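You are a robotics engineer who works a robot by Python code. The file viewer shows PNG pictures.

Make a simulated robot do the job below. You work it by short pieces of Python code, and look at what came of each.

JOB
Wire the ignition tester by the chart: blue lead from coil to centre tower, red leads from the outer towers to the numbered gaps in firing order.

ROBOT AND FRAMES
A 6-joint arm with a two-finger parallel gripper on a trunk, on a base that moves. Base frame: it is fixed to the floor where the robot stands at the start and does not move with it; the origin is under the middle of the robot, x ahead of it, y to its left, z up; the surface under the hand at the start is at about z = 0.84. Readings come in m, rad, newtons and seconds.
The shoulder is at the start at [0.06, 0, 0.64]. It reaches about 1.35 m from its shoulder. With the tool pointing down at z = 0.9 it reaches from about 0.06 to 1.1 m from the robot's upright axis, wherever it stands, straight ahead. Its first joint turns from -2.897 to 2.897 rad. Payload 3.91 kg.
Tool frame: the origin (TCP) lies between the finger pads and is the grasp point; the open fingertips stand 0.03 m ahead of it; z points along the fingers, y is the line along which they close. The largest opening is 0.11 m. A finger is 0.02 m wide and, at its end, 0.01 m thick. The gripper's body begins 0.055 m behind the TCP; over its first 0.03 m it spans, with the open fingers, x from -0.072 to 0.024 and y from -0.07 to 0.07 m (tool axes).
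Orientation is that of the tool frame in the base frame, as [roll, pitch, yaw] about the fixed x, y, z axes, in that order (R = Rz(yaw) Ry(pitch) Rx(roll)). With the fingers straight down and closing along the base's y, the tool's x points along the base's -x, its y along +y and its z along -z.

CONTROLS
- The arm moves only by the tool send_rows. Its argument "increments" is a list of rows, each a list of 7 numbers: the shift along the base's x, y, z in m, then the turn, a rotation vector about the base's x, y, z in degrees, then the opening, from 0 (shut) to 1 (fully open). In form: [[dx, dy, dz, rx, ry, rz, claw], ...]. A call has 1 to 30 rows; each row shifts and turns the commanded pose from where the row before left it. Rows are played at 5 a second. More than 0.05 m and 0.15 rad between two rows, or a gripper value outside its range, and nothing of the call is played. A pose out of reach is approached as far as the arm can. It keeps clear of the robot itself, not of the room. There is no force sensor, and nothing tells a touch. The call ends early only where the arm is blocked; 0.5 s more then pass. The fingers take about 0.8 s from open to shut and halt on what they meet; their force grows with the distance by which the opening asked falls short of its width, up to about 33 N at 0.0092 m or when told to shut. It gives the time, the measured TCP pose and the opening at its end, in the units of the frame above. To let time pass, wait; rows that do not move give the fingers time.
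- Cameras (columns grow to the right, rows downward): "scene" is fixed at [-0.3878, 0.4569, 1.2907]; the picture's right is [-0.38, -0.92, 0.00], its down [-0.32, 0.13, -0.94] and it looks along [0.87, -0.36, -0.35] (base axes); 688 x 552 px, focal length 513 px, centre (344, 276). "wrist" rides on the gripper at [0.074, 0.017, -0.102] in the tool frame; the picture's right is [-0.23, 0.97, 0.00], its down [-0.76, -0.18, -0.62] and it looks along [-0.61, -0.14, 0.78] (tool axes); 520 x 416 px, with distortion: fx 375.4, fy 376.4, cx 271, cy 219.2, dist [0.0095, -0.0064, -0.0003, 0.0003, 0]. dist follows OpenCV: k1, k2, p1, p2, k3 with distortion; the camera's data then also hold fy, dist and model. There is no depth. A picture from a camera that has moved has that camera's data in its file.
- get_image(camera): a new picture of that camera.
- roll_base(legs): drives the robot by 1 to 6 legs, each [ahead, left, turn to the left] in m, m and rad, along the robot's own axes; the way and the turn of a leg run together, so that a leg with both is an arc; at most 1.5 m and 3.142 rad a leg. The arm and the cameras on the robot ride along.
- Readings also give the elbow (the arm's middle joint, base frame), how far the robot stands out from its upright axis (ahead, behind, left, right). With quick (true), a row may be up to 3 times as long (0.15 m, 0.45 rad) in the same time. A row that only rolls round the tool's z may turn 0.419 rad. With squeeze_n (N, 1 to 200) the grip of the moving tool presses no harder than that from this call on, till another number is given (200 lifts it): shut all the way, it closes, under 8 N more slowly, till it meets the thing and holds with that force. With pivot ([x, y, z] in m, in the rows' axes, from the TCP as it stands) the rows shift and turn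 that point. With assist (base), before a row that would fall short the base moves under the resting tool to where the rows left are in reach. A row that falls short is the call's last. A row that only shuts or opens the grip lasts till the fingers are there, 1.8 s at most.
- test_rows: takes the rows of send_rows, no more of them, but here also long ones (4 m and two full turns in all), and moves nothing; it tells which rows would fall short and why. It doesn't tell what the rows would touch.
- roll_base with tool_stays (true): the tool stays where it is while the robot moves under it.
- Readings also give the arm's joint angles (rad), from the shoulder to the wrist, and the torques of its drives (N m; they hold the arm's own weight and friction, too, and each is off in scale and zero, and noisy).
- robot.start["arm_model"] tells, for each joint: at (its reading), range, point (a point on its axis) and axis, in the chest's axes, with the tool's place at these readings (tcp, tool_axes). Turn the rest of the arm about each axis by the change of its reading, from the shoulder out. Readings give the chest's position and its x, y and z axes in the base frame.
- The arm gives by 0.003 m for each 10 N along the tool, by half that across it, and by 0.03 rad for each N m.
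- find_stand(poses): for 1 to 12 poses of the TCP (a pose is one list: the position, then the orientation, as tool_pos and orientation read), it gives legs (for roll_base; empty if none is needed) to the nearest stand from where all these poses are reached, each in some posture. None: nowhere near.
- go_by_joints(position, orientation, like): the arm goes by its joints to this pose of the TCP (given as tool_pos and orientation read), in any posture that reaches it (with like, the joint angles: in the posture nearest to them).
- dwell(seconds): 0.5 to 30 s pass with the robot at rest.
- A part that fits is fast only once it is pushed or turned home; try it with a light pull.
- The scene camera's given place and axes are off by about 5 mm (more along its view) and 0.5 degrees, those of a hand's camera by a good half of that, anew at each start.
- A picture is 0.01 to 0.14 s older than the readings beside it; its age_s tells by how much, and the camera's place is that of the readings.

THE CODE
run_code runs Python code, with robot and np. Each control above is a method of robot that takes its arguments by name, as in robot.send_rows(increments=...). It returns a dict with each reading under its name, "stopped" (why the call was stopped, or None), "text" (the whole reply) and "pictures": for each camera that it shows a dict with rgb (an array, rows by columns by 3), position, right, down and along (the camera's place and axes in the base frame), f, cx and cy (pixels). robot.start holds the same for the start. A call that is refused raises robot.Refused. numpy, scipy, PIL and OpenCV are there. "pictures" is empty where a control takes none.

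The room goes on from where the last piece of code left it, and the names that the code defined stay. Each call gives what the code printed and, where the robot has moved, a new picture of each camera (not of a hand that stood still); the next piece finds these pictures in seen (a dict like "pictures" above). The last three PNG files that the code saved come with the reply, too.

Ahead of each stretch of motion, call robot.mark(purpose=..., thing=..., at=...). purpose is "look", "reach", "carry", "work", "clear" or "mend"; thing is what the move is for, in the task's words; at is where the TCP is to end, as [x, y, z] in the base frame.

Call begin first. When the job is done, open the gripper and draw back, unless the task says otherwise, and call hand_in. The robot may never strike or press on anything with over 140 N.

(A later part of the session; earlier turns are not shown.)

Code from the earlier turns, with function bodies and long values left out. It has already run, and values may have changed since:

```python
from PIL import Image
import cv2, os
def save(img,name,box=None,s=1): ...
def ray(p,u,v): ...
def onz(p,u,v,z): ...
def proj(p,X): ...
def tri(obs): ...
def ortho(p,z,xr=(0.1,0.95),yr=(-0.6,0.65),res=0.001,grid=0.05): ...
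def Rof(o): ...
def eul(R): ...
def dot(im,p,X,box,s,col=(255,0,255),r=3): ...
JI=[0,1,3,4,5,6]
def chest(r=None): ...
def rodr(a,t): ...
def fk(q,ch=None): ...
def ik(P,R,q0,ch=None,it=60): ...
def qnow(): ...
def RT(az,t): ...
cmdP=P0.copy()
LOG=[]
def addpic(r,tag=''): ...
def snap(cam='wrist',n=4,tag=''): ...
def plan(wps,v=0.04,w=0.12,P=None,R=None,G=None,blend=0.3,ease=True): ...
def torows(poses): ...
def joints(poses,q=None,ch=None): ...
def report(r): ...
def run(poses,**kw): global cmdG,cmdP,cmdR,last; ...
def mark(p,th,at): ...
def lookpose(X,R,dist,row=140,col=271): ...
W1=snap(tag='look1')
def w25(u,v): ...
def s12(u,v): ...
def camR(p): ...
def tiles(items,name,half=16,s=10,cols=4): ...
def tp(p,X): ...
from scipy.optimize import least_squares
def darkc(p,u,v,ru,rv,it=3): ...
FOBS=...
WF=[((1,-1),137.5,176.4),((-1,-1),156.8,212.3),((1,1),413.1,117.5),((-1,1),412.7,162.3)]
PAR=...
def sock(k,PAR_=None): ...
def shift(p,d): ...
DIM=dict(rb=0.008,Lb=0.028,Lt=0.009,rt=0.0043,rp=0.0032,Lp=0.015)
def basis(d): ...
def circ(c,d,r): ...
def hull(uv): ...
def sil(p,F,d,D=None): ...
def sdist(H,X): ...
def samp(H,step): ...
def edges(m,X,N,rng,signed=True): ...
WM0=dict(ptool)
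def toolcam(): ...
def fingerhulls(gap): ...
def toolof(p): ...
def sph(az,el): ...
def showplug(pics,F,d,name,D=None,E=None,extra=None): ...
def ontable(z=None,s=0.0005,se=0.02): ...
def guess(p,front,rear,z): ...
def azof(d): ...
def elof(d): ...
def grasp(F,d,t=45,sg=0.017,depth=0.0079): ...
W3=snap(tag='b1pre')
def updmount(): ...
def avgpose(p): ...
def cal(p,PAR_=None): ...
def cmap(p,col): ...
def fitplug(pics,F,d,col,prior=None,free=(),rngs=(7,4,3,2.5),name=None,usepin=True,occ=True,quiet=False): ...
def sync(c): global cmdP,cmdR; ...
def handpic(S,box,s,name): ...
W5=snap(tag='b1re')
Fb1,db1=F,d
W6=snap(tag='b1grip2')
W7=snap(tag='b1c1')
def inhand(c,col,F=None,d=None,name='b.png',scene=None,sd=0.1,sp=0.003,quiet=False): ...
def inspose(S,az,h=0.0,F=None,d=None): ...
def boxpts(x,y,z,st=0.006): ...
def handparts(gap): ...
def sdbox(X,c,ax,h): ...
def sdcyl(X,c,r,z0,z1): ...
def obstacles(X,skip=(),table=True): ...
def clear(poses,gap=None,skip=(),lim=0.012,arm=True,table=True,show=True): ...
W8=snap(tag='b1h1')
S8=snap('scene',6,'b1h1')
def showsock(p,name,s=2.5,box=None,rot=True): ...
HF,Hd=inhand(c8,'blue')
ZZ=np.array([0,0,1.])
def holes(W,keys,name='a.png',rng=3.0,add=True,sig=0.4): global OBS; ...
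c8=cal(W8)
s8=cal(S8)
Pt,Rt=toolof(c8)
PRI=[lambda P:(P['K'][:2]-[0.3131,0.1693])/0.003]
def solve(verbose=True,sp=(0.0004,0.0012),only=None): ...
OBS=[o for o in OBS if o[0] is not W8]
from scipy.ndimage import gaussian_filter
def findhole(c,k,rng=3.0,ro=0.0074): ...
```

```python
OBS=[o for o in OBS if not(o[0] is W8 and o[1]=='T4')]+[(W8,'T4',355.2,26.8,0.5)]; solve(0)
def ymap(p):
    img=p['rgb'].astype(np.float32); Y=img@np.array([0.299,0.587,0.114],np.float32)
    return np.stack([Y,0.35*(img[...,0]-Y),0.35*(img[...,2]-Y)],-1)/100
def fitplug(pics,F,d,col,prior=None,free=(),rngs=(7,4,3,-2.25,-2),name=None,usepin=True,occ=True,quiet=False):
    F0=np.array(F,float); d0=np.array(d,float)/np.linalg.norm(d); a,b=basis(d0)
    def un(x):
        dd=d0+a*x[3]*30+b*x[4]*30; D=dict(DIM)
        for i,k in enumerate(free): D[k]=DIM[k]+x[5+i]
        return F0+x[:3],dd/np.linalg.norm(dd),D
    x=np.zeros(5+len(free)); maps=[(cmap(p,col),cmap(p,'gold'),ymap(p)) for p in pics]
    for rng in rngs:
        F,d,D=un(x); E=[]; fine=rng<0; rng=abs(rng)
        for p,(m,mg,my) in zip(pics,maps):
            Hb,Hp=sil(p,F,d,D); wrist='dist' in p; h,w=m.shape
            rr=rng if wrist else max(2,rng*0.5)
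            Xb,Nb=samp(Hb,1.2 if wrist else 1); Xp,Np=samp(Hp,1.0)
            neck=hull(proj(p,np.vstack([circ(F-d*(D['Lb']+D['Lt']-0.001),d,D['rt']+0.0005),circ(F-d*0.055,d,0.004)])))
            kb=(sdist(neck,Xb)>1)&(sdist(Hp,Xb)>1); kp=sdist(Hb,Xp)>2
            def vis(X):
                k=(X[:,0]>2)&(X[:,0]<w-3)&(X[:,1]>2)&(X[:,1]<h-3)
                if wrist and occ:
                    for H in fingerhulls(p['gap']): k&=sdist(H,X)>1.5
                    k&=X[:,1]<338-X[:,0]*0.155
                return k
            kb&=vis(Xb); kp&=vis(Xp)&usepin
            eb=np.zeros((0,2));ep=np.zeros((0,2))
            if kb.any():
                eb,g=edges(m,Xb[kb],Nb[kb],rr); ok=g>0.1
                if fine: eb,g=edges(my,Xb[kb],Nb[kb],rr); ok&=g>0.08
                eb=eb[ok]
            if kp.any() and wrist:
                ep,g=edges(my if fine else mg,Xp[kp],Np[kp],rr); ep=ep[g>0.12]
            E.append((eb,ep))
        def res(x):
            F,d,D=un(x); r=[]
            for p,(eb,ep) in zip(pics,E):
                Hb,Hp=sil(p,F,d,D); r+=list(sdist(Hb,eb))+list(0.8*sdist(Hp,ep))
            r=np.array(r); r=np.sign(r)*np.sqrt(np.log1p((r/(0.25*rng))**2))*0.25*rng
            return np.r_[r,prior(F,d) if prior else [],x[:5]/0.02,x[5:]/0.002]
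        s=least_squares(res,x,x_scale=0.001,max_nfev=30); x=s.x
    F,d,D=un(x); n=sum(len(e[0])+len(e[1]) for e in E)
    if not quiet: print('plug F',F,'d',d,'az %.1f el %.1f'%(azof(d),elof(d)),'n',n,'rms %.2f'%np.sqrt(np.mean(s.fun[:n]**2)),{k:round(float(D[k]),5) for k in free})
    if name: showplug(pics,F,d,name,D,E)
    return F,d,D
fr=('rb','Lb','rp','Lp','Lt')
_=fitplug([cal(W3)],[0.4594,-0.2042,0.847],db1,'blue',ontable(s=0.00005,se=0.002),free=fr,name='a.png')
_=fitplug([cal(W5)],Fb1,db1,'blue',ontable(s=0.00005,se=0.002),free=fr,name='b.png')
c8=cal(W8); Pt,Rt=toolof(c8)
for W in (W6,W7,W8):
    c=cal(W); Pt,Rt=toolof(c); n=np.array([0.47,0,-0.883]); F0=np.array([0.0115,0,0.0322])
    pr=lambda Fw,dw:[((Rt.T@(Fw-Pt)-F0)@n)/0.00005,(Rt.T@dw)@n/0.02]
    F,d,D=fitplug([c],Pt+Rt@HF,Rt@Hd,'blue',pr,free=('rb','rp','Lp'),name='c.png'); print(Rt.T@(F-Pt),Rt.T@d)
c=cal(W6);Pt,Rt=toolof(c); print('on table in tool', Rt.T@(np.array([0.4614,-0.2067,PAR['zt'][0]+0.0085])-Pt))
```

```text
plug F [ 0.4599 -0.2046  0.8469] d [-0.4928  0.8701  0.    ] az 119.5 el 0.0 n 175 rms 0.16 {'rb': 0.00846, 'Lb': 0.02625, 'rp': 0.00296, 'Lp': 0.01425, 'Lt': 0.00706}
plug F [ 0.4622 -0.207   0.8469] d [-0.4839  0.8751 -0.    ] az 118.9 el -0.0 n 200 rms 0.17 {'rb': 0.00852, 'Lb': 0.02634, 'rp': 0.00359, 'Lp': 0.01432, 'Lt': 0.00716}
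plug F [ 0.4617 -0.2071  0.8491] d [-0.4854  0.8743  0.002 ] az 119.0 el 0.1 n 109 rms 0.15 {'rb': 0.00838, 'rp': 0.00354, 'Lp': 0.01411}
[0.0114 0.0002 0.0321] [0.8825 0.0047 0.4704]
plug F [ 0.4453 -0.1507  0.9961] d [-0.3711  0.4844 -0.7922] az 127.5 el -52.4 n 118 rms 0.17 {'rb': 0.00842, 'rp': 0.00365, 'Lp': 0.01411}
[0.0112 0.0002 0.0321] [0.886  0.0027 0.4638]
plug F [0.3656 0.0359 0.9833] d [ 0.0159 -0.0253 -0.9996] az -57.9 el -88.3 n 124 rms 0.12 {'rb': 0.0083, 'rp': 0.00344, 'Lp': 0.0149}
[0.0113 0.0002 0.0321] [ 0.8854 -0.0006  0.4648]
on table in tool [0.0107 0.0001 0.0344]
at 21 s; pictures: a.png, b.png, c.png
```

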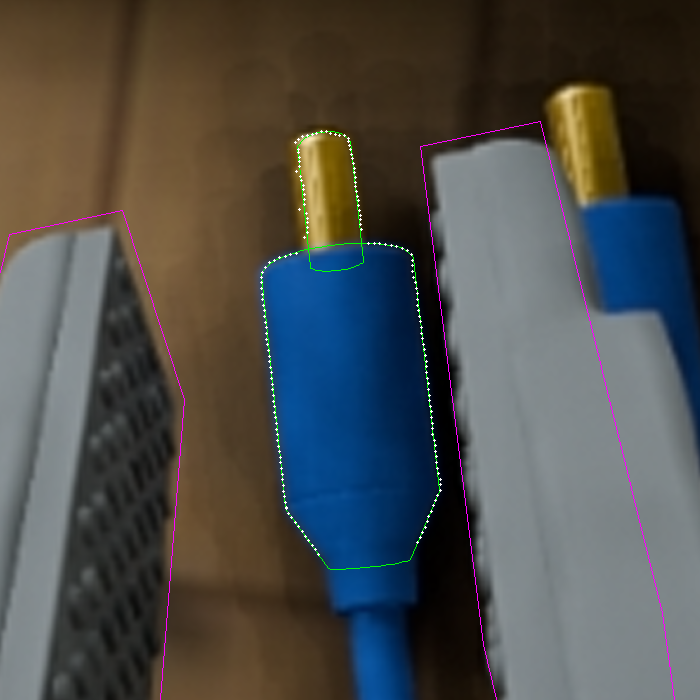

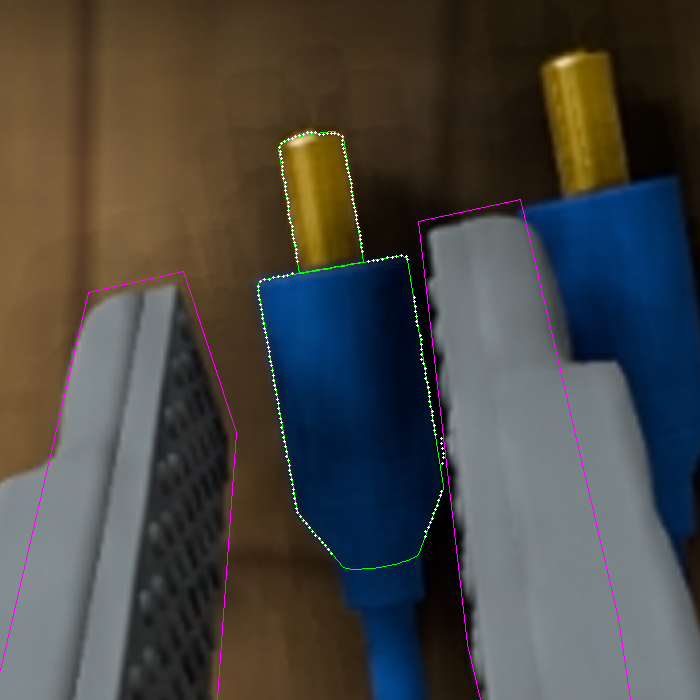

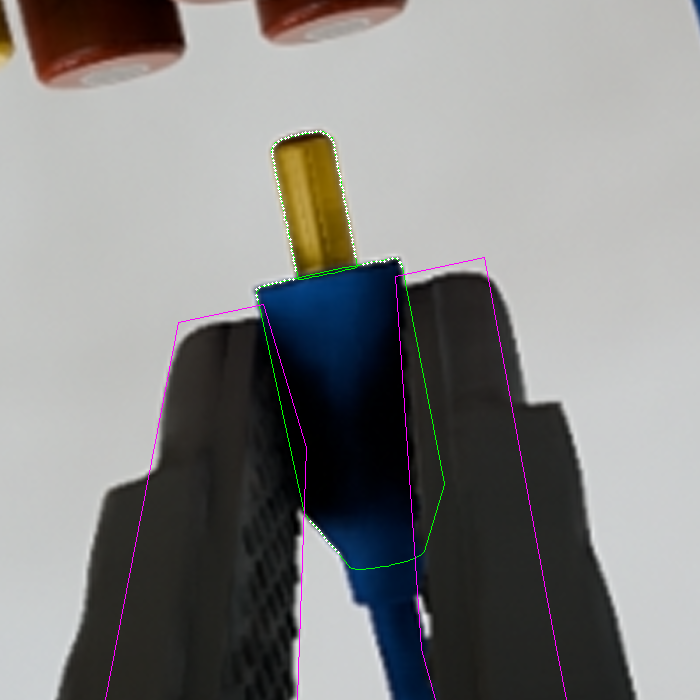

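```python
DIM.update(rb=0.0085,Lb=0.0262,Lp=0.015,Lt=0.007,rt=0.0045,rp=0.0035)
HF,Hd=inhand(cal(W8),'blue',F=np.array([0.0108,0,0.0334]),d=np.array([np.cos(np.radians(27.5)),0,np.sin(np.radians(27.5))]),sd=0.03,sp=0.001,name=None)
c_,C_=chest(); chb=(c_+[-0.2,0,0],C_)
for k,az,h in[('K',140,0),('C',75,0),('T4',286,0),('T0',196,0),('G1',120,0)]:
    P,R=inspose(sock(k),az,h); q,e=ik(P,R,np.radians([0,-10,120,-60*np.sin(np.radians(az)),60,60*np.sin(np.radians(az))]),chb); print(k,az,np.degrees(q).round(0))
mark('carry','blue lead, first plug',inspose(sock('K'),140,0)[0])
r=robot.roll_base(legs=[[-0.2,0,0]],tool_stays=True); last=r; LOG.append({k:v for k,v in r.items() if k!='pictures'}); print(r['text']); report(r)
W9=snap(tag='afterroll'); holes(W9,['C','T0','T1','T2','T3','T5','T6','T7'],rng=6,add=False)
```

```text
plug F [0.3656 0.0343 0.9832] d [ 0.0192 -0.0161 -0.9997] az -40.0 el -88.6 n 123 rms 0.11 {}
in hand F [ 0.0106 -0.      0.0335] d [0.8894 0.0042 0.4572] angle 27.2 tip [0.024  0.     0.0404]
K 140 [-46. -14. 126. -66.  77. 108.]
C 75 [-23.   4. 108. -48. 110. 129.]
T4 286 [  14.    5.  107.   53.  104. -124.]
T0 196 [  7. -31. 137.  57.  24. -66.]
G1 120 [-41.   7. 104. -61.  89. 114.]
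t: 25.8
tool_pos: [0.3553, 0.0604, 1.0043]
orientation: [3.115, 1.116, 1.723]
finger_gap: 0.0153
joint angles: [-0.478, -0.093, 0.0, 1.998, -1.042, 1.674, 2.018]
joint torques: [0.58, -19.5, -1.84, -20.97, -1.13, 0.47, 0.32]
elbow: [-0.1489, -0.0033, 1.2352]
robot x, y, heading: [-0.205, -0.0014, 0.004]
stands out: [0.608, 0.305, 0.311, 0.305]
chest position: [-0.1422, -0.0004, 0.6384]
chest axes: [[1.0, 0.0015, -0.0024], [-0.0015, 1.0, -0.0006], [0.0024, 0.0006, 1.0]]
t 25.8 stopped None pos [0.3553 0.0604 1.0043] err mm [-5.3  0.5 -3.7] rot err deg [ 0.16 -0.32  0.09] gap 0.0153 q [-27.  -5. 114. -60.  96. 116.]
C [-1.7 -1.7] 0.32; T0 [-1.4 -1.6] 0.08; T1 [-2.  -2.1] 0.27; T2 [-2.6 -2.4] 0.21; T3 [-2.6 -2.3] 0.17; T5 [-1.7 -1.7] 0.61; T6 [-1.4 -1.7] 0.52; T7 [-1.4 -1.7] 0.60;
at 26 s; pictures: scene, wrist, a.png
```

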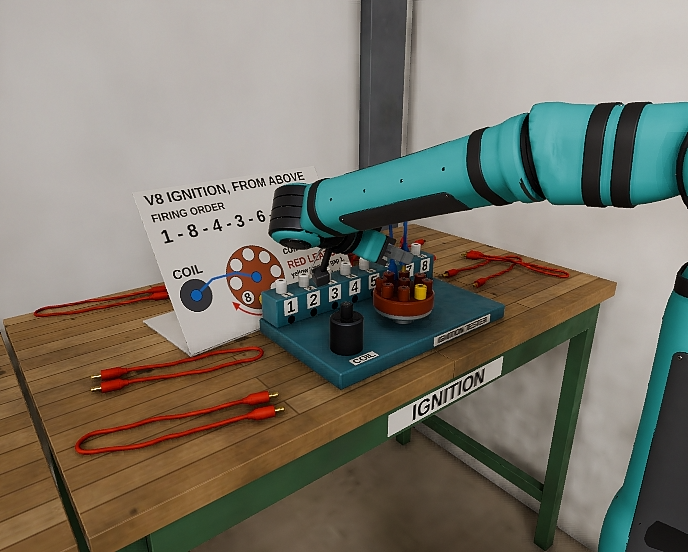

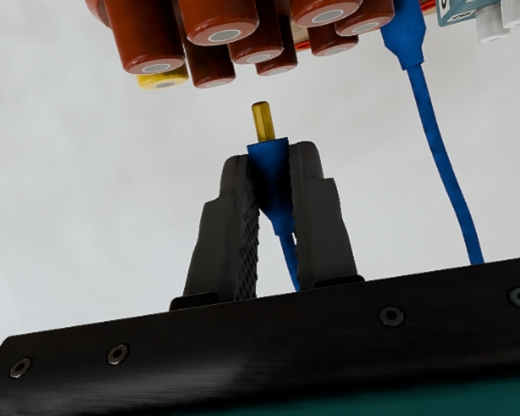

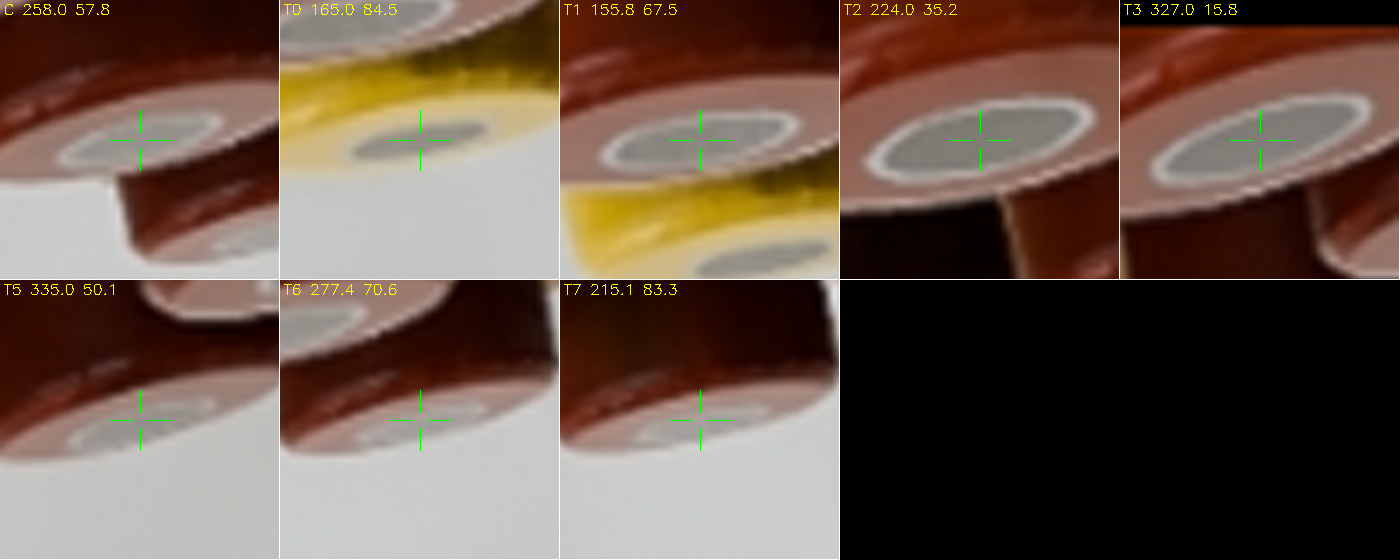

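```python
holes(W9,['C','T0','T1','T2','T3','T5','T6','T7'],rng=4,name=None,sig=0.3); solve(0)
sync(cal(W9))
Ph,Rh=inspose(sock('K'),140,0.034)
ps=plan([(cmdP+[0,0.0,0.06],RT(104,-63),0),(Ph+[0,0,0.06],RT(134,-63),0),(Ph,Rh,0)],v=0.025,w=0.1)
print(np.degrees(joints(ps)).round(0)[[0,-1]]); clear(ps)
mark('carry','blue lead, first plug',inspose(sock('K'),140,0)[0]); r=run(ps)
W10=snap(tag='k1'); S10=snap('scene',6,'k1'); showsock(cal(W10),'a.png'); save(S10['rgb'],'b.png',(230,150,450,390),5)
```

```text
C [-1.7 -1.7] 0.32; T0 [-1.4 -1.6] 0.08; T1 [-2.  -2.1] 0.27; T2 [-2.6 -2.4] 0.21; T3 [-2.6 -2.3] 0.17; T5 [-1.7 -1.7] 0.61; T6 [-1.4 -1.7] 0.52; T7 [-1.4 -1.7] 0.60; 
sync [-4.   0.9 -1.2] [ 0.14 -0.35  0.15]
[[-27.  -6. 113. -60.  96. 114.]
 [-45. -15. 123. -65.  78. 104.]]
close: 
t 28.7 stopped None pos [0.2933 0.1843 1.0049] err mm [-0.3 -0.4 -0.7] rot err deg [ 0.31  0.27 -0.02] gap 0.0153 q [-45. -16. 123. -65.  78. 104.]
at 30 s; pictures: scene, wrist, a.png, b.png
```

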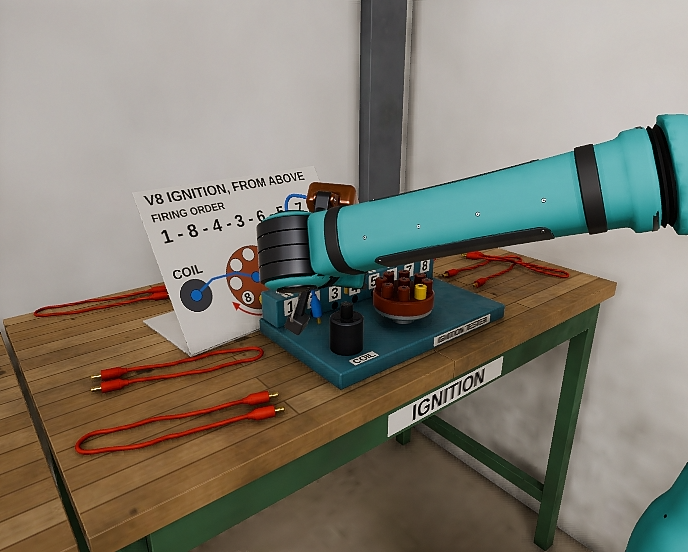

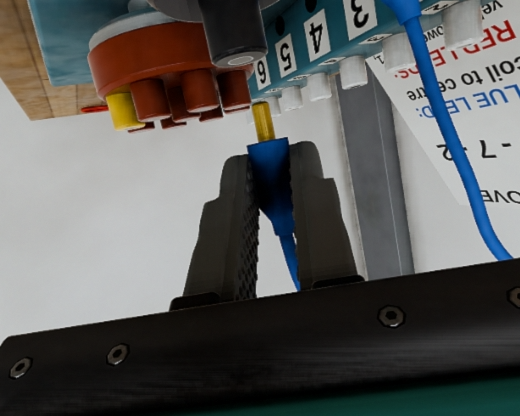

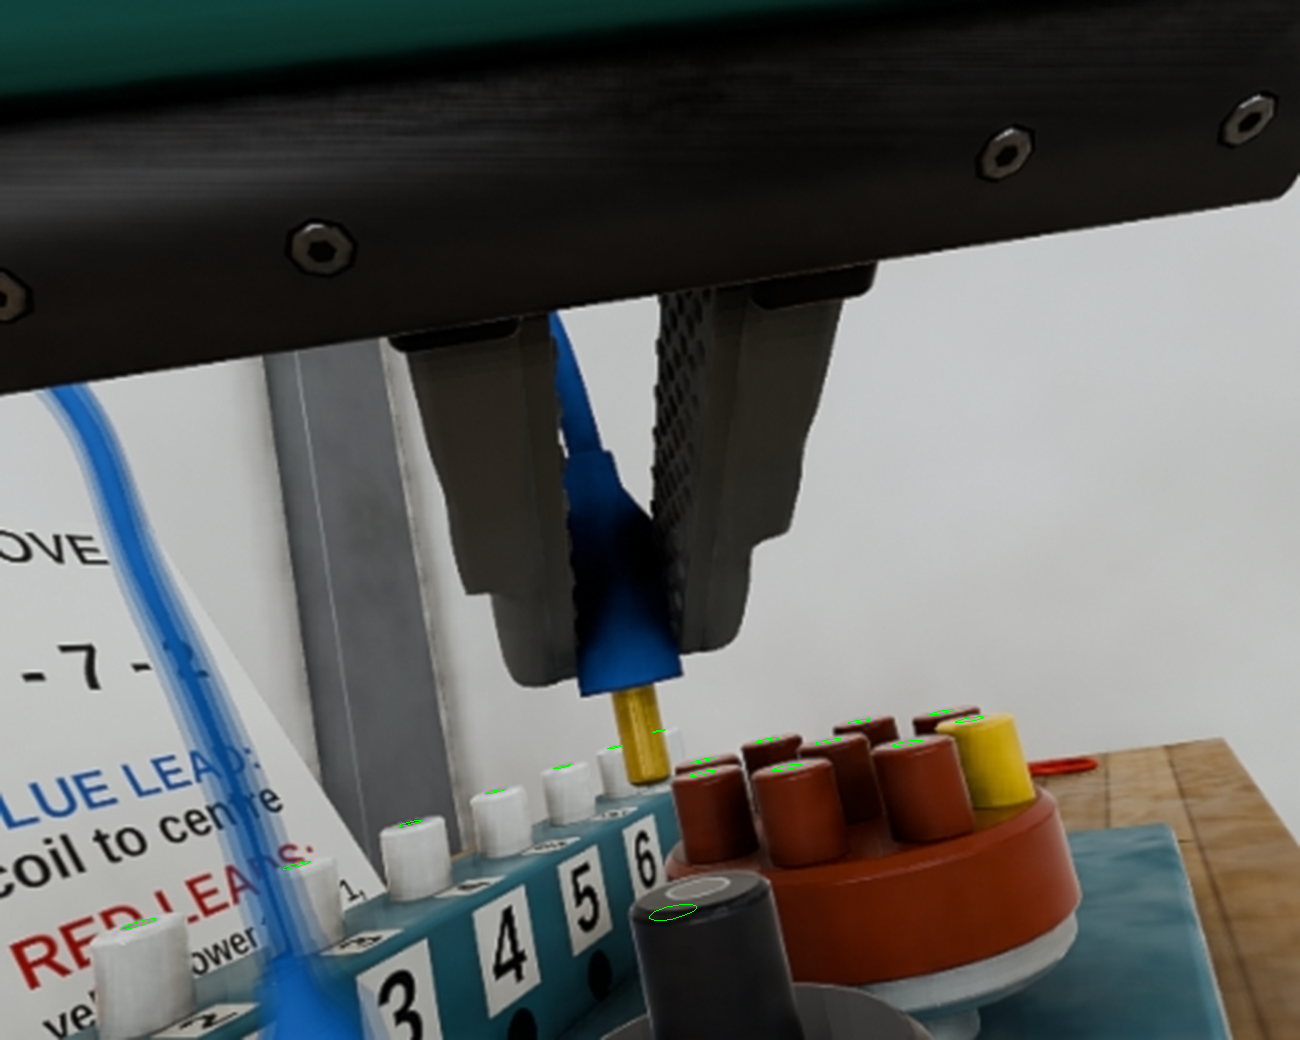

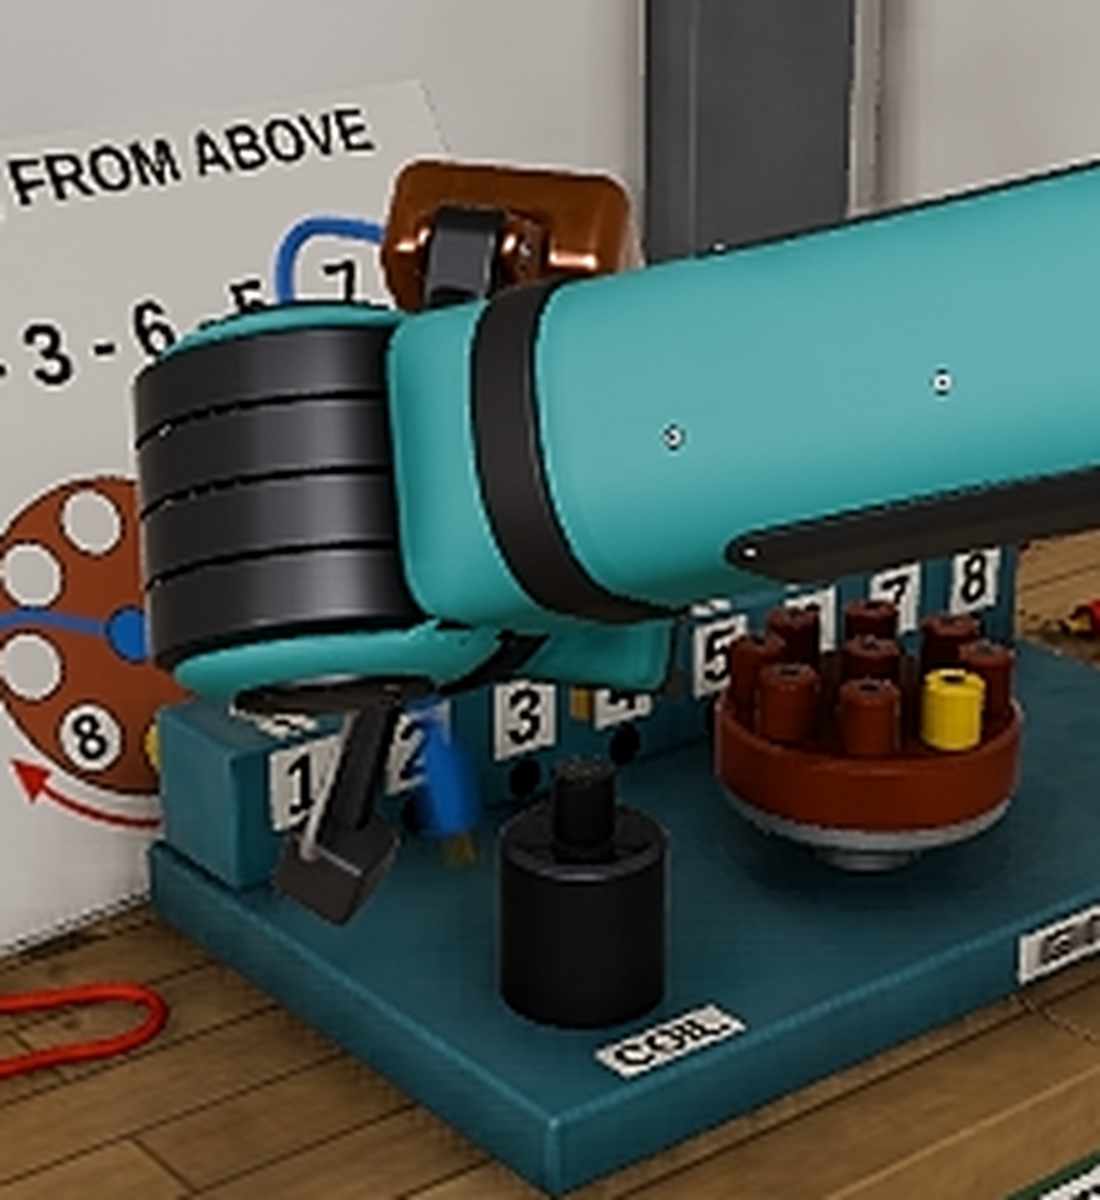

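```python
PRI=[]
OBS.append((W10,'K',(1300-698)/2.5-0.5,(1040-887)/2.5-0.5,0.5)); solve(0); print(PAR['K'])
holes(W10,['K','T0','T1','T2','T3','C','G4'],rng=2.5,sig=0.4,name='a.png'); solve(1)
c=cal(W10)
def ringpic(c,k,name,half=40,s=12,extra=()):
    u,v=proj(c,sock(k))[0]; v+=half*0.3; n=2*half*s
    t=cv2.warpAffine(c['rgb'],np.array([[1/s,0,u-half],[0,1/s,v-half]]),(n,n),flags=cv2.INTER_CUBIC|cv2.WARP_INVERSE_MAP)
    f=lambda X:np.round((X-[u-half,v-half])*s).astype(np.int32)
    for r_,dz in((0.0039,0),(0.00475,0),(0.0098,-0.002),(0.0098,-0.012)): cv2.polylines(t,[f(proj(c,circ(sock(k)+ZZ*dz,ZZ,r_)))],True,(0,255,0),1)
    for H in extra: cv2.polylines(t,[f(H)],True,(255,0,255),1)
    Image.fromarray(np.ascontiguousarray(t[::-1,::-1])).save(name)
ringpic(c,'K','b.png'); ringpic(cal(W9),'C','c.png')
```

```text
[0.3029 0.1726 0.9517]
K [ 0.1 -0.4] 0.12; T0 [2.7 2.2] 0.61; T1 [0.5 2.9] 0.50; T2 [-1.5  0.3] 0.55; T3 [ 0.9 -0.3] 0.74; C [3.1 1.5] 0.38; G4 [-0.8  0.2] 0.30; 
scene start T0(-0.1,-0.2) T1(0.2,0.0) T2(-0.3,-0.1) T3(0.2,-0.2) T4(0.3,-0.1) T5(-0.1,-0.0) T6(-0.1,0.1) C(-0.0,0.6) G5(-0.3,-0.3) G6(-0.1,-0.0) G1(0.1,-0.1) G2(0.1,-0.1) G3(0.4,0.2) G4(0.4,-0.2) G7(0.1,0.5) G8(-0.0,0.1) K(0.1,0.2) T7(-0.1,0.3)
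wrist start j1(0.1,-0.5) j2(-0.1,0.0) j3(-0.3,-0.2) lo(-0.1,-0.2) up(-0.0,-0.1) p4(0.3,1.1)
wrist look2 j1(0.4,0.3) j2(0.0,-0.0) j3(0.3,-0.1) lo(0.3,0.0) up(0.1,0.0) p4(-0.8,-0.1) j4(-0.0,0.5) j5(-0.0,0.2) j6(-0.3,0.1) j7(-0.2,-0.4)
wrist b1pre j4(0.1,-0.4) j5(0.1,-0.2) j6(0.4,-0.1) j7(0.2,0.6)
wrist b1h1 C(-0.1,-0.0) T0(0.1,-0.1) T1(-0.0,0.0) T2(0.0,-0.2) T3(-0.1,-0.1) T5(0.2,0.2) T6(0.0,0.3) T7(0.2,0.3) G8(-0.1,-0.2) T4(-0.3,-0.0)
wrist look1 C(0.0,0.0) T0(0.0,0.0) T1(-0.0,0.0) T2(-0.0,-0.0) T3(-0.0,0.0) T4(-0.0,-0.1) T5(0.0,-0.0) T6(0.1,-0.0) G3(-0.0,-0.1) G4(-0.1,0.1) G5(-0.0,-0.0) G6(0.0,0.0)
wrist afterroll C(-0.1,-0.2) T0(-0.1,-0.1) T1(0.0,0.1) T2(0.1,0.1) T3(0.0,-0.1) T5(0.1,-0.1) T6(-0.0,0.1) T7(0.0,0.2)
wrist k1 K(0.0,0.0) T0(-1.6,-0.9) T1(0.5,-1.6) T2(2.2,0.9) T3(-0.4,1.3) C(-2.4,-0.4) G4(0.7,0.3)
wm [-0.0002 -0.0029 -0.0037 -0.0051 -0.0027  0.0028] +- [0.4 0.4 0.5 1.1 1.6 1. ]
sm [-0.0019  0.0068 -0.0045 -0.006  -0.0021  0.0007] +- [2.3 2.3 3.1 2.4 2.4 2.3]
cap [0.3652 0.0344 0.9516 0.0407 3.4238] +- [0.4 0.4 0.4 0.1 1.7]
gap [ 0.4503  0.2395  0.949  -1.2889  0.0496] +- [0.5 0.7 0.5 1.7 0.2]
K [0.3038 0.1719 0.9511] +- [1.3 1.4 0.6]
zt [0.8382] +- [1.2]
fin [0.0096 0.0284] +- [0.2 0.6]
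at 30 s; pictures: a.png, b.png, c.png
```

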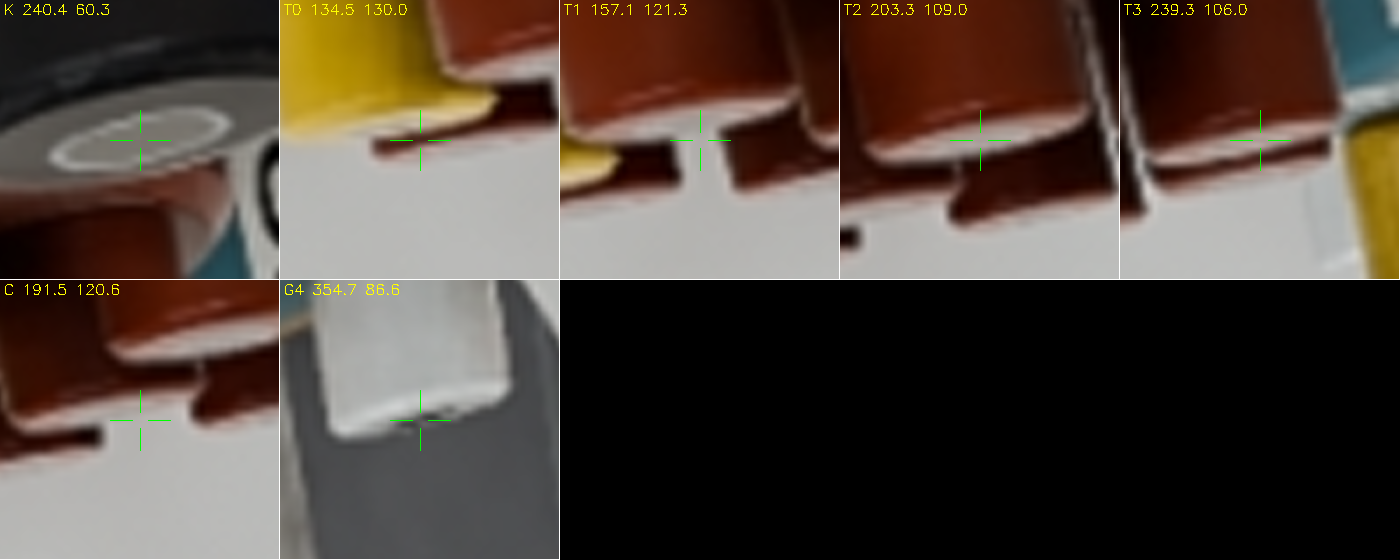

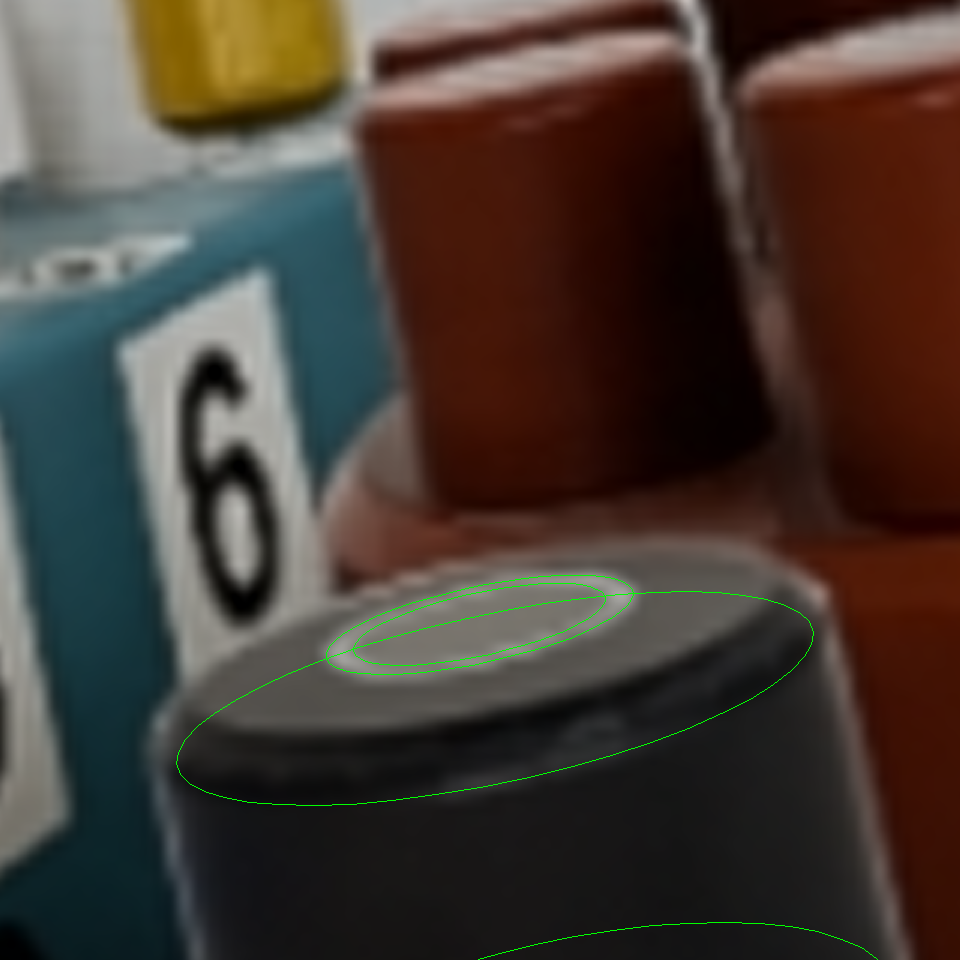

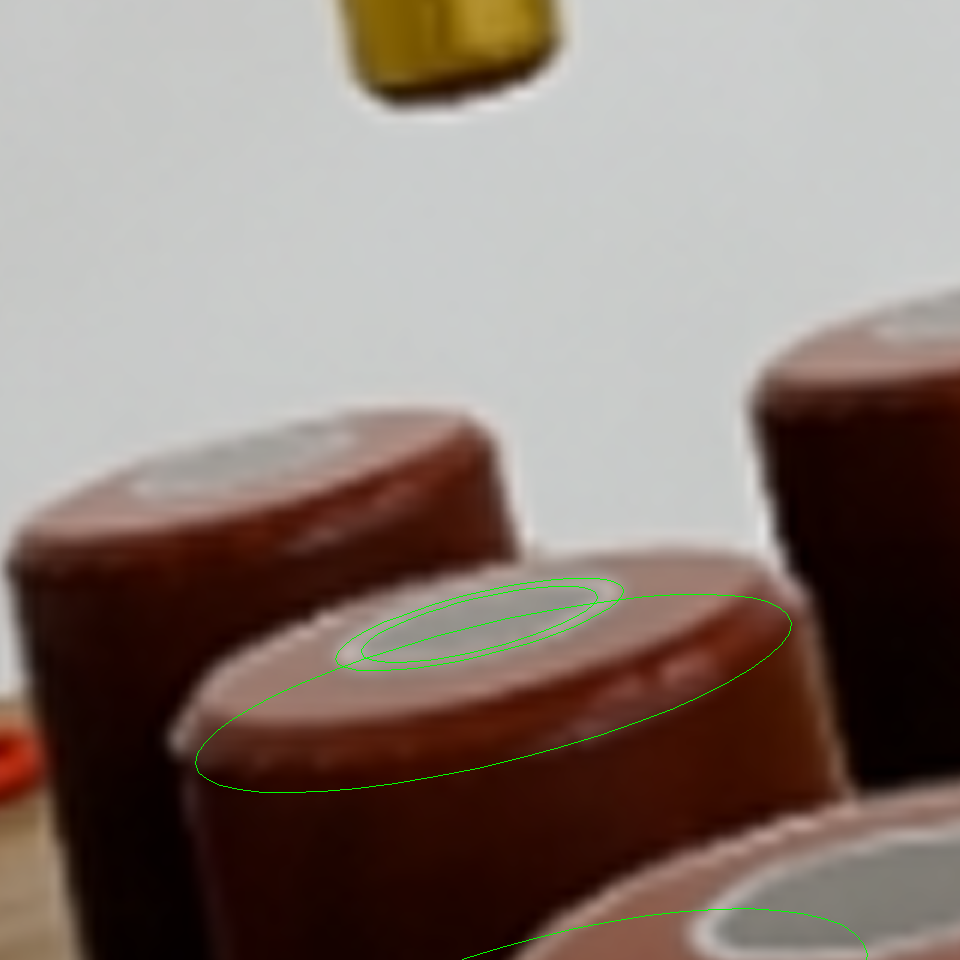

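```python
OBS=[o for o in OBS if not(o[0] is W10 and o[1]!='K')]+[(W10,'T0',129.4,127.4,0.7),(W10,'T1',154.2,117.4,0.7),(W10,'T2',202.9,108.1,0.7),(W10,'G4',355.2,86.1,0.7)]
PRI=[lambda P:[(P['K'][2]-P['cap'][2])/0.001]]
solve(1)
HF,Hd=inhand(cal(W10),'blue',sd=0.03,sp=0.001,name=None)
sync(cal(W10))
Ph,Rh=inspose(sock('K'),140,0.018); print(Ph-cmdP)
r=run(plan([(Ph,Rh,0)],v=0.008))
W11=snap(tag='k2'); holes(W11,['K'],rng=5,sig=0.3,name=None); solve(1,only=['c_k2'])
c=cal(W11); Pt,Rt=toolof(c); print('tip - hole mm',(Pt+Rt@(HF+Hd*DIM['Lp'])-sock('K'))*1000, Rt@Hd)
ringpic(c,'K','b.png',extra=sil(c,Pt+Rt@HF,Rt@Hd)+sil(c,sock('K')+ZZ*0.015,-ZZ)[1:])
```

```text
scene start T0(-0.1,-0.1) T1(0.2,0.1) T2(-0.2,-0.0) T3(0.3,-0.1) T4(0.3,-0.0) T5(-0.0,0.0) T6(-0.1,0.2) C(0.0,0.7) G5(-0.3,-0.3) G6(-0.1,-0.1) G1(0.1,-0.0) G2(0.0,-0.1) G3(0.3,0.2) G4(0.3,-0.2) G7(0.1,0.4) G8(-0.0,0.0) K(-0.1,-0.4) T7(-0.1,0.4)
wrist start j1(0.1,-0.6) j2(-0.1,0.0) j3(-0.3,-0.2) lo(-0.1,-0.3) up(-0.1,-0.2) p4(0.3,1.1)
wrist look2 j1(0.4,0.2) j2(0.0,-0.0) j3(0.2,-0.1) lo(0.4,0.0) up(0.2,0.0) p4(-0.8,-0.1) j4(-0.1,0.4) j5(-0.1,0.2) j6(-0.3,0.1) j7(-0.2,-0.3)
wrist b1pre j4(0.1,-0.4) j5(0.1,-0.2) j6(0.5,-0.1) j7(0.1,0.6)
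wrist b1h1 C(-0.1,-0.0) T0(0.0,-0.2) T1(-0.0,-0.0) T2(0.0,-0.2) T3(-0.1,-0.0) T5(0.2,0.2) T6(0.0,0.2) T7(0.2,0.2) G8(-0.0,-0.0) T4(-0.3,0.0)
wrist look1 C(0.0,0.0) T0(-0.0,0.0) T1(-0.1,0.0) T2(-0.0,-0.0) T3(-0.0,0.0) T4(-0.0,-0.0) T5(0.0,0.0) T6(0.1,-0.0) G3(0.1,-0.1) G4(-0.0,0.1) G5(-0.0,-0.0) G6(0.0,0.0)
wrist afterroll C(-0.1,-0.2) T0(-0.2,-0.2) T1(-0.0,0.0) T2(0.1,0.1) T3(0.1,0.0) T5(0.1,0.0) T6(-0.0,0.1) T7(0.0,0.1)
wrist k1 K(-0.0,-0.1) T0(0.6,-0.1) T1(0.6,0.4) T2(0.3,0.1) G4(-0.7,-0.1)
wm [-0.0007 -0.0031 -0.0039 -0.0057 -0.0001  0.0016] +- [0.4 0.4 0.6 1.1 1.6 1. ]
sm [-0.001   0.0062 -0.0083 -0.0073 -0.0032  0.0006] +- [2.3 2.3 3.2 2.4 2.4 2.3]
cap [0.3647 0.034  0.9509 0.0408 3.4254] +- [0.4 0.4 0.4 0.1 1.7]
gap [ 0.4498  0.2403  0.9484 -1.2872  0.0498] +- [0.5 0.7 0.5 1.7 0.2]
K [0.304  0.172  0.9513] +- [1.3 1.3 0.6]
zt [0.8385] +- [1.2]
fin [0.0097 0.0286] +- [0.2 0.6]
plug F [0.3129 0.1679 0.981 ] d [-0.0081  0.0078 -0.9999] az 136.2 el -89.4 n 121 rms 0.14 {}
in hand F [ 0.0107 -0.0001  0.0336] d [0.8917 0.004  0.4526] angle 26.9 tip [ 0.0241 -0.0001  0.0403]
sync [ 0.4 -0.7  0.4] [0.26 0.24 0.06]
[-0.0091  0.0043 -0.0119]
t 31.5 stopped None pos [0.2852 0.189  0.994 ] err mm [ 0.3  0.7 -0.1] rot err deg [0.18 0.01 0.08] gap 0.0153 q [-47. -15. 125. -65.  79. 106.]
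K [-0.6 -0.2] 0.66; 
wrist k2 K(0.0,0.0)
c_k2 [ 0.0002  0.0001  0.     -0.0001  0.0002  0.0001] +- [0.2 0.2 0.4 1.1 1.1 1.2]
tip - hole mm [-0.502   1.6094  3.0703] [ 0.0003  0.0042 -1.    ]
at 32 s; pictures: scene, wrist, b.png
```

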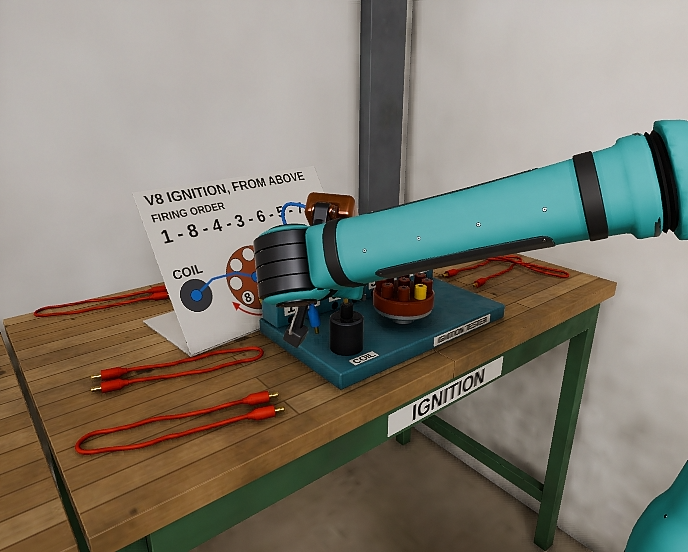

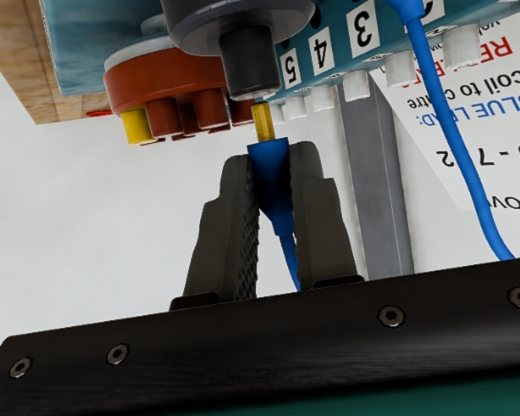

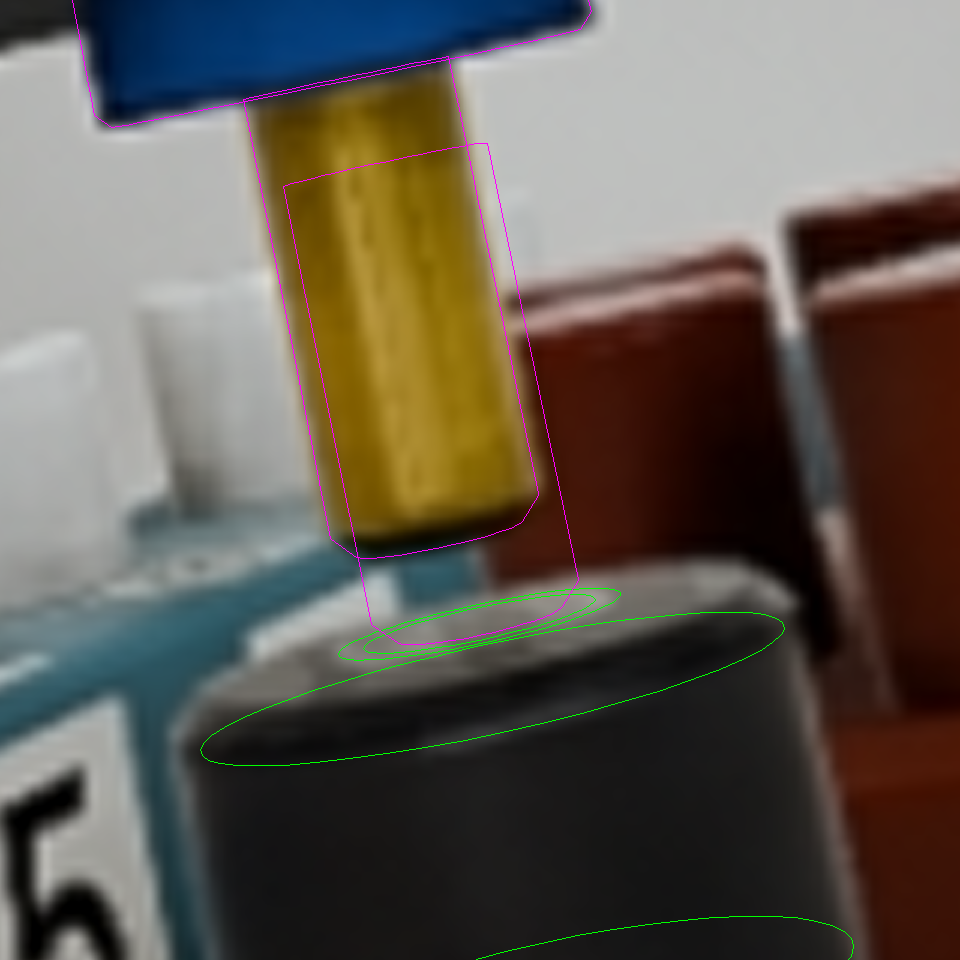

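```python
def sides(c,k,r=0.0104,zs=(-0.003,-0.016),rng=3.5):
    """edge points on the two sides of a socket's outline"""
    X=sock(k); v=X-c['position']; v[2]=0; L=np.linalg.norm(v); v/=L; n=np.array([-v[1],v[0],0]); out=[]; my=ymap(c); h,w=my.shape[:2]
    for s in(1,-1):
        base=X+s*n*r*np.sqrt(1-(r/L)**2)-v*r*r/L
        Z=np.linspace(zs[0],zs[1],16); U=proj(c,base+np.outer(Z,ZZ)); N=proj(c,base+s*n*1e-4+np.outer(Z,ZZ))-U; N/=np.linalg.norm(N,axis=1)[:,None]
        ok=(U[:,0]>4)&(U[:,0]<w-5)&(U[:,1]>2)&(U[:,1]<h-3)
        if ok.sum()<3: out.append(None); continue
        e,g=edges(my,U[ok],N[ok],rng); off=((e-U[ok])*N[ok]).sum(1); med=np.median(off); good=(np.abs(off-med)<0.5)&(g>0.06)
        out.append((e[good].mean(0),med,good.sum(),np.median(g)) if good.sum()>=3 else None)
    return out
def siderad(c,k,u,v,P=None):
    o,d=ray(c,u,v); n=np.cross(d,ZZ); return abs((sock(k,P)-o)@n)/np.linalg.norm(n)
for W,ks in((W8,['C','T1','T2','T7','T6','T5']),(W9,['C','T1','T2','T7','T6','T5']),(W10,['K','T1','T2','T0']),(W11,['K','T1','T2','T0'])):
    c=cal(W)
    for k in ks:
        print(W['tag'],k,[None if s is None else '%.2f n%d g%.2f'%(siderad(c,k,*s[0])*1000,s[2],s[3]) for s in sides(c,k)])
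```

```text
b1h1 C ['10.52 n12 g0.13', '10.62 n8 g0.16']
b1h1 T1 ['10.48 n15 g0.34', '10.33 n15 g0.88']
b1h1 T2 ['10.52 n4 g0.25', '10.41 n8 g0.25']
b1h1 T7 ['9.57 n8 g0.36', '10.24 n16 g1.14']
b1h1 T6 ['10.17 n16 g0.89', None]
b1h1 T5 ['10.29 n3 g0.10', '10.37 n11 g0.44']
afterroll C ['10.50 n12 g0.12', '10.61 n6 g0.10']
afterroll T1 ['10.32 n16 g0.29', '10.27 n13 g0.84']
afterroll T2 ['10.54 n4 g0.25', '10.49 n9 g0.33']
afterroll T7 ['9.69 n10 g0.71', '10.15 n14 g1.10']
afterroll T6 ['10.24 n16 g0.93', None]
afterroll T5 [None, '10.37 n12 g0.32']
k1 K ['10.59 n14 g0.44', '10.56 n14 g0.50']
k1 T1 ['10.26 n10 g0.13', '10.50 n15 g0.39']
k1 T2 ['11.93 n14 g0.35', '10.37 n16 g0.16']
k1 T0 [None, '9.96 n12 g0.26']
k2 K ['10.27 n12 g0.36', '10.32 n16 g0.45']
k2 T1 ['10.28 n16 g0.11', '10.44 n16 g0.49']
k2 T2 ['10.34 n8 g0.44', '10.24 n16 g0.15']
k2 T0 ['8.54 n16 g0.20', '9.84 n16 g0.30']
at 32 s; pictures: none, as the robot has not moved
```

```python
GAM=1.0
def ymap(p):
    img=(p['rgb'].astype(np.float32)/255); Y=img@np.array([0.299,0.587,0.114],np.float32)
    if GAM!=1:
        Yl=Y**GAM; k=1/(GAM*0.45**(GAM-1)); return np.stack([Yl*k,0.35*(img[...,0]-Y),0.35*(img[...,2]-Y)],-1).astype(np.float32)*2.55
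    return np.stack([Y,0.35*(img[...,0]-Y),0.35*(img[...,2]-Y)],-1)*2.55
for GAM in(1.6,2.2,3.0):
  print(GAM)
  for W,ks in((W8,['T1','T2','T7','T6','T5']),(W9,['T1','T2','T7','T6','T5']),(W10,['K','T1']),(W11,['K','T1','T2'])):
    c=cal(W); print(W['tag'],end=' ')
    for k in ks:
        print(k,[None if s is None else '%.2f g%.1f'%(siderad(c,k,*s[0])*1000,s[3]) for s in sides(c,k)],end=' ')
    print()
  for W in (W6,W7,W8,W10):
    c=cal(W); Pt,Rt=toolof(c); n=np.array([0.47,0,-0.883]); F0=np.array([0.0107,0,0.0336])
    pr=lambda Fw,dw:[((Rt.T@(Fw-Pt)-F0)@n)/0.00005,(Rt.T@dw)@n/0.02]
    F,d,D=fitplug([c],Pt+Rt@HF,Rt@Hd,'blue',pr,free=('rb','rp','Lp'),quiet=True); print(W['tag'],[round(D[k]*1000,2) for k in('rb','rp','Lp')],end=' ')
  print()
print(W8['rgb'][118,250:280].mean(1).round(0)); print(W8['rgb'][50,95:115].mean(1).round(0))
```

```text
1.6
b1h1 T1 ['10.56 g0.2', '10.35 g1.0'] T2 ['10.51 g0.1', '10.40 g0.2'] T7 ['9.56 g0.3', '10.30 g1.2'] T6 ['10.26 g0.7', '10.31 g0.1'] T5 ['10.33 g0.1', '10.40 g0.4'] 
afterroll T1 ['10.39 g0.1', '10.30 g1.0'] T2 ['10.53 g0.1', '10.48 g0.2'] T7 ['9.79 g0.5', '10.23 g1.2'] T6 ['10.32 g0.8', '10.56 g0.1'] T5 [None, '10.42 g0.2'] 
k1 K ['10.55 g0.3', '10.52 g0.3'] T1 ['10.23 g0.0', '10.49 g0.3'] 
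k2 K ['10.32 g0.2', '10.29 g0.3'] T1 [None, '10.40 g0.3'] T2 ['10.38 g0.3', '10.26 g0.1'] 
b1grip2 [np.float64(8.46), np.float64(3.53), np.float64(14.26)] b1c1 [np.float64(8.55), np.float64(3.69), np.float64(14.26)] b1h1 [np.float64(8.49), np.float64(3.51), np.float64(15.09)] k1 [np.float64(8.49), np.float64(3.48), np.float64(15.16)] 
2.2
b1h1 T1 ['10.66 g0.1', '10.37 g1.2'] T2 ['10.54 g0.1', '10.39 g0.1'] T7 ['9.55 g0.2', '10.35 g1.4'] T6 ['10.32 g0.7', '10.43 g0.1'] T5 ['10.28 g0.1', '10.45 g0.4'] 
afterroll T1 ['10.36 g0.1', '10.33 g1.1'] T2 ['10.53 g0.1', '10.47 g0.1'] T7 ['9.84 g0.3', '10.29 g1.4'] T6 ['10.37 g0.7', None] T5 ['10.58 g0.1', '10.45 g0.1'] 
k1 K ['10.51 g0.2', '10.49 g0.2'] T1 [None, '10.47 g0.2'] 
k2 K ['10.37 g0.1', '10.26 g0.2'] T1 [None, '10.36 g0.3'] T2 ['10.48 g0.2', None] 
b1grip2 [np.float64(8.47), np.float64(3.49), np.float64(14.23)] b1c1 [np.float64(8.57), np.float64(3.68), np.float64(14.23)] b1h1 [np.float64(8.55), np.float64(3.54), np.float64(15.1)] k1 [np.float64(8.55), np.float64(3.5), np.float64(15.16)] 
3.0
b1h1 T1 ['10.73 g0.1', '10.39 g1.6'] T2 [None, '10.37 g0.1'] T7 ['9.52 g0.2', '10.39 g1.7'] T6 ['10.37 g0.6', '10.51 g0.1'] T5 ['10.26 g0.1', '10.48 g0.3'] 
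afterroll T1 [None, '10.35 g1.5'] T2 [None, '10.44 g0.1'] T7 ['9.97 g0.2', '10.34 g1.7'] T6 ['10.41 g0.6', None] T5 ['10.61 g0.1', '10.47 g0.2'] 
k1 K ['10.47 g0.1', '10.46 g0.1'] T1 [None, '10.43 g0.2'] 
k2 K ['10.48 g0.1', '10.22 g0.1'] T1 [None, '10.32 g0.2'] T2 ['10.52 g0.1', None] 
b1grip2 [np.float64(8.43), np.float64(3.43), np.float64(14.21)] b1c1 [np.float64(8.57), np.float64(3.67), np.float64(14.21)] b1h1 [np.float64(8.59), np.float64(3.57), np.float64(15.09)] k1 [np.float64(8.58), np.float64(3.53), np.float64(15.16)] 
[200. 201. 201. 168. 117.  92. 100. 121. 135. 129. 137. 123.  90.  77.  85.  80.  79.  82.  84.  88.  93. 119. 197. 201. 199. 198. 198. 198. 198.
 197.]
[201. 200. 201. 200. 200. 201. 203. 189. 127.  85.  72.  66.  60.  58.  56.  54.  53.  52.  51.  51.]
at 32 s; pictures: none, as the robot has not moved
```

```python
GAM=1.8
def wrench(ref,r=None):
    r=r or last; dt=np.array(r['joint torques'])[JI]-np.array(ref['joint torques'])[JI]
    p,R,ax,pt=fk(qnow()); J=np.vstack([np.cross(ax,p-pt).T,ax.T]); W=1/np.array([1,1,0.7,0.25,0.25,0.2])
    return np.linalg.lstsq(J.T[:,:3]*W[:,None],-dt*W,rcond=None)[0].round(1)
def tipoff(W,k,F=None,d=None):
    F=HF if F is None else F; d=Hd if d is None else d
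    Pt,Rt=toolof(cal(W)); print(k,'tip - hole mm',((Pt+Rt@(F+d*DIM['Lp'])-sock(k))*1000).round(1),'face z %.1f'%((Pt+Rt@F-sock(k))[2]*1000),'axis',(Rt@d).round(3))
ref=last; sync(cal(W11))
P1,Rh=inspose(sock('K'),140,0.0165); P2,_=inspose(sock('K'),140,0.008)
mark('work','blue lead into coil',inspose(sock('K'),140,0)[0])
r=run([(P1,Rh,0),(P1,Rh,0)]+plan([(P2,Rh,0)],P=P1,R=Rh,v=0.003,ease=False)); print('force',wrench(ref))
W12=snap(tag='k3'); tipoff(W12,'K'); c=cal(W12); Pt,Rt=toolof(c)
ringpic(c,'K','b.png',extra=sil(c,Pt+Rt@HF,Rt@Hd))
```

```text
sync [-0.5  1.4  0.1] [ 0.24 -0.02  0.05]
t 33.0 stopped None pos [0.2846 0.189  0.9882] err mm [-0.3  0.7  4.1] rot err deg [-0.62 -0.52  0.26] gap 0.0153 q [-47. -15. 125. -66.  79. 107.]
force [-0.3  2.  13.2]
K tip - hole mm [ 0.1  0.1 -1.6] face z 13.4 axis [ 0.009 -0.012 -1.   ]
at 33 s; pictures: scene, wrist, b.png
```

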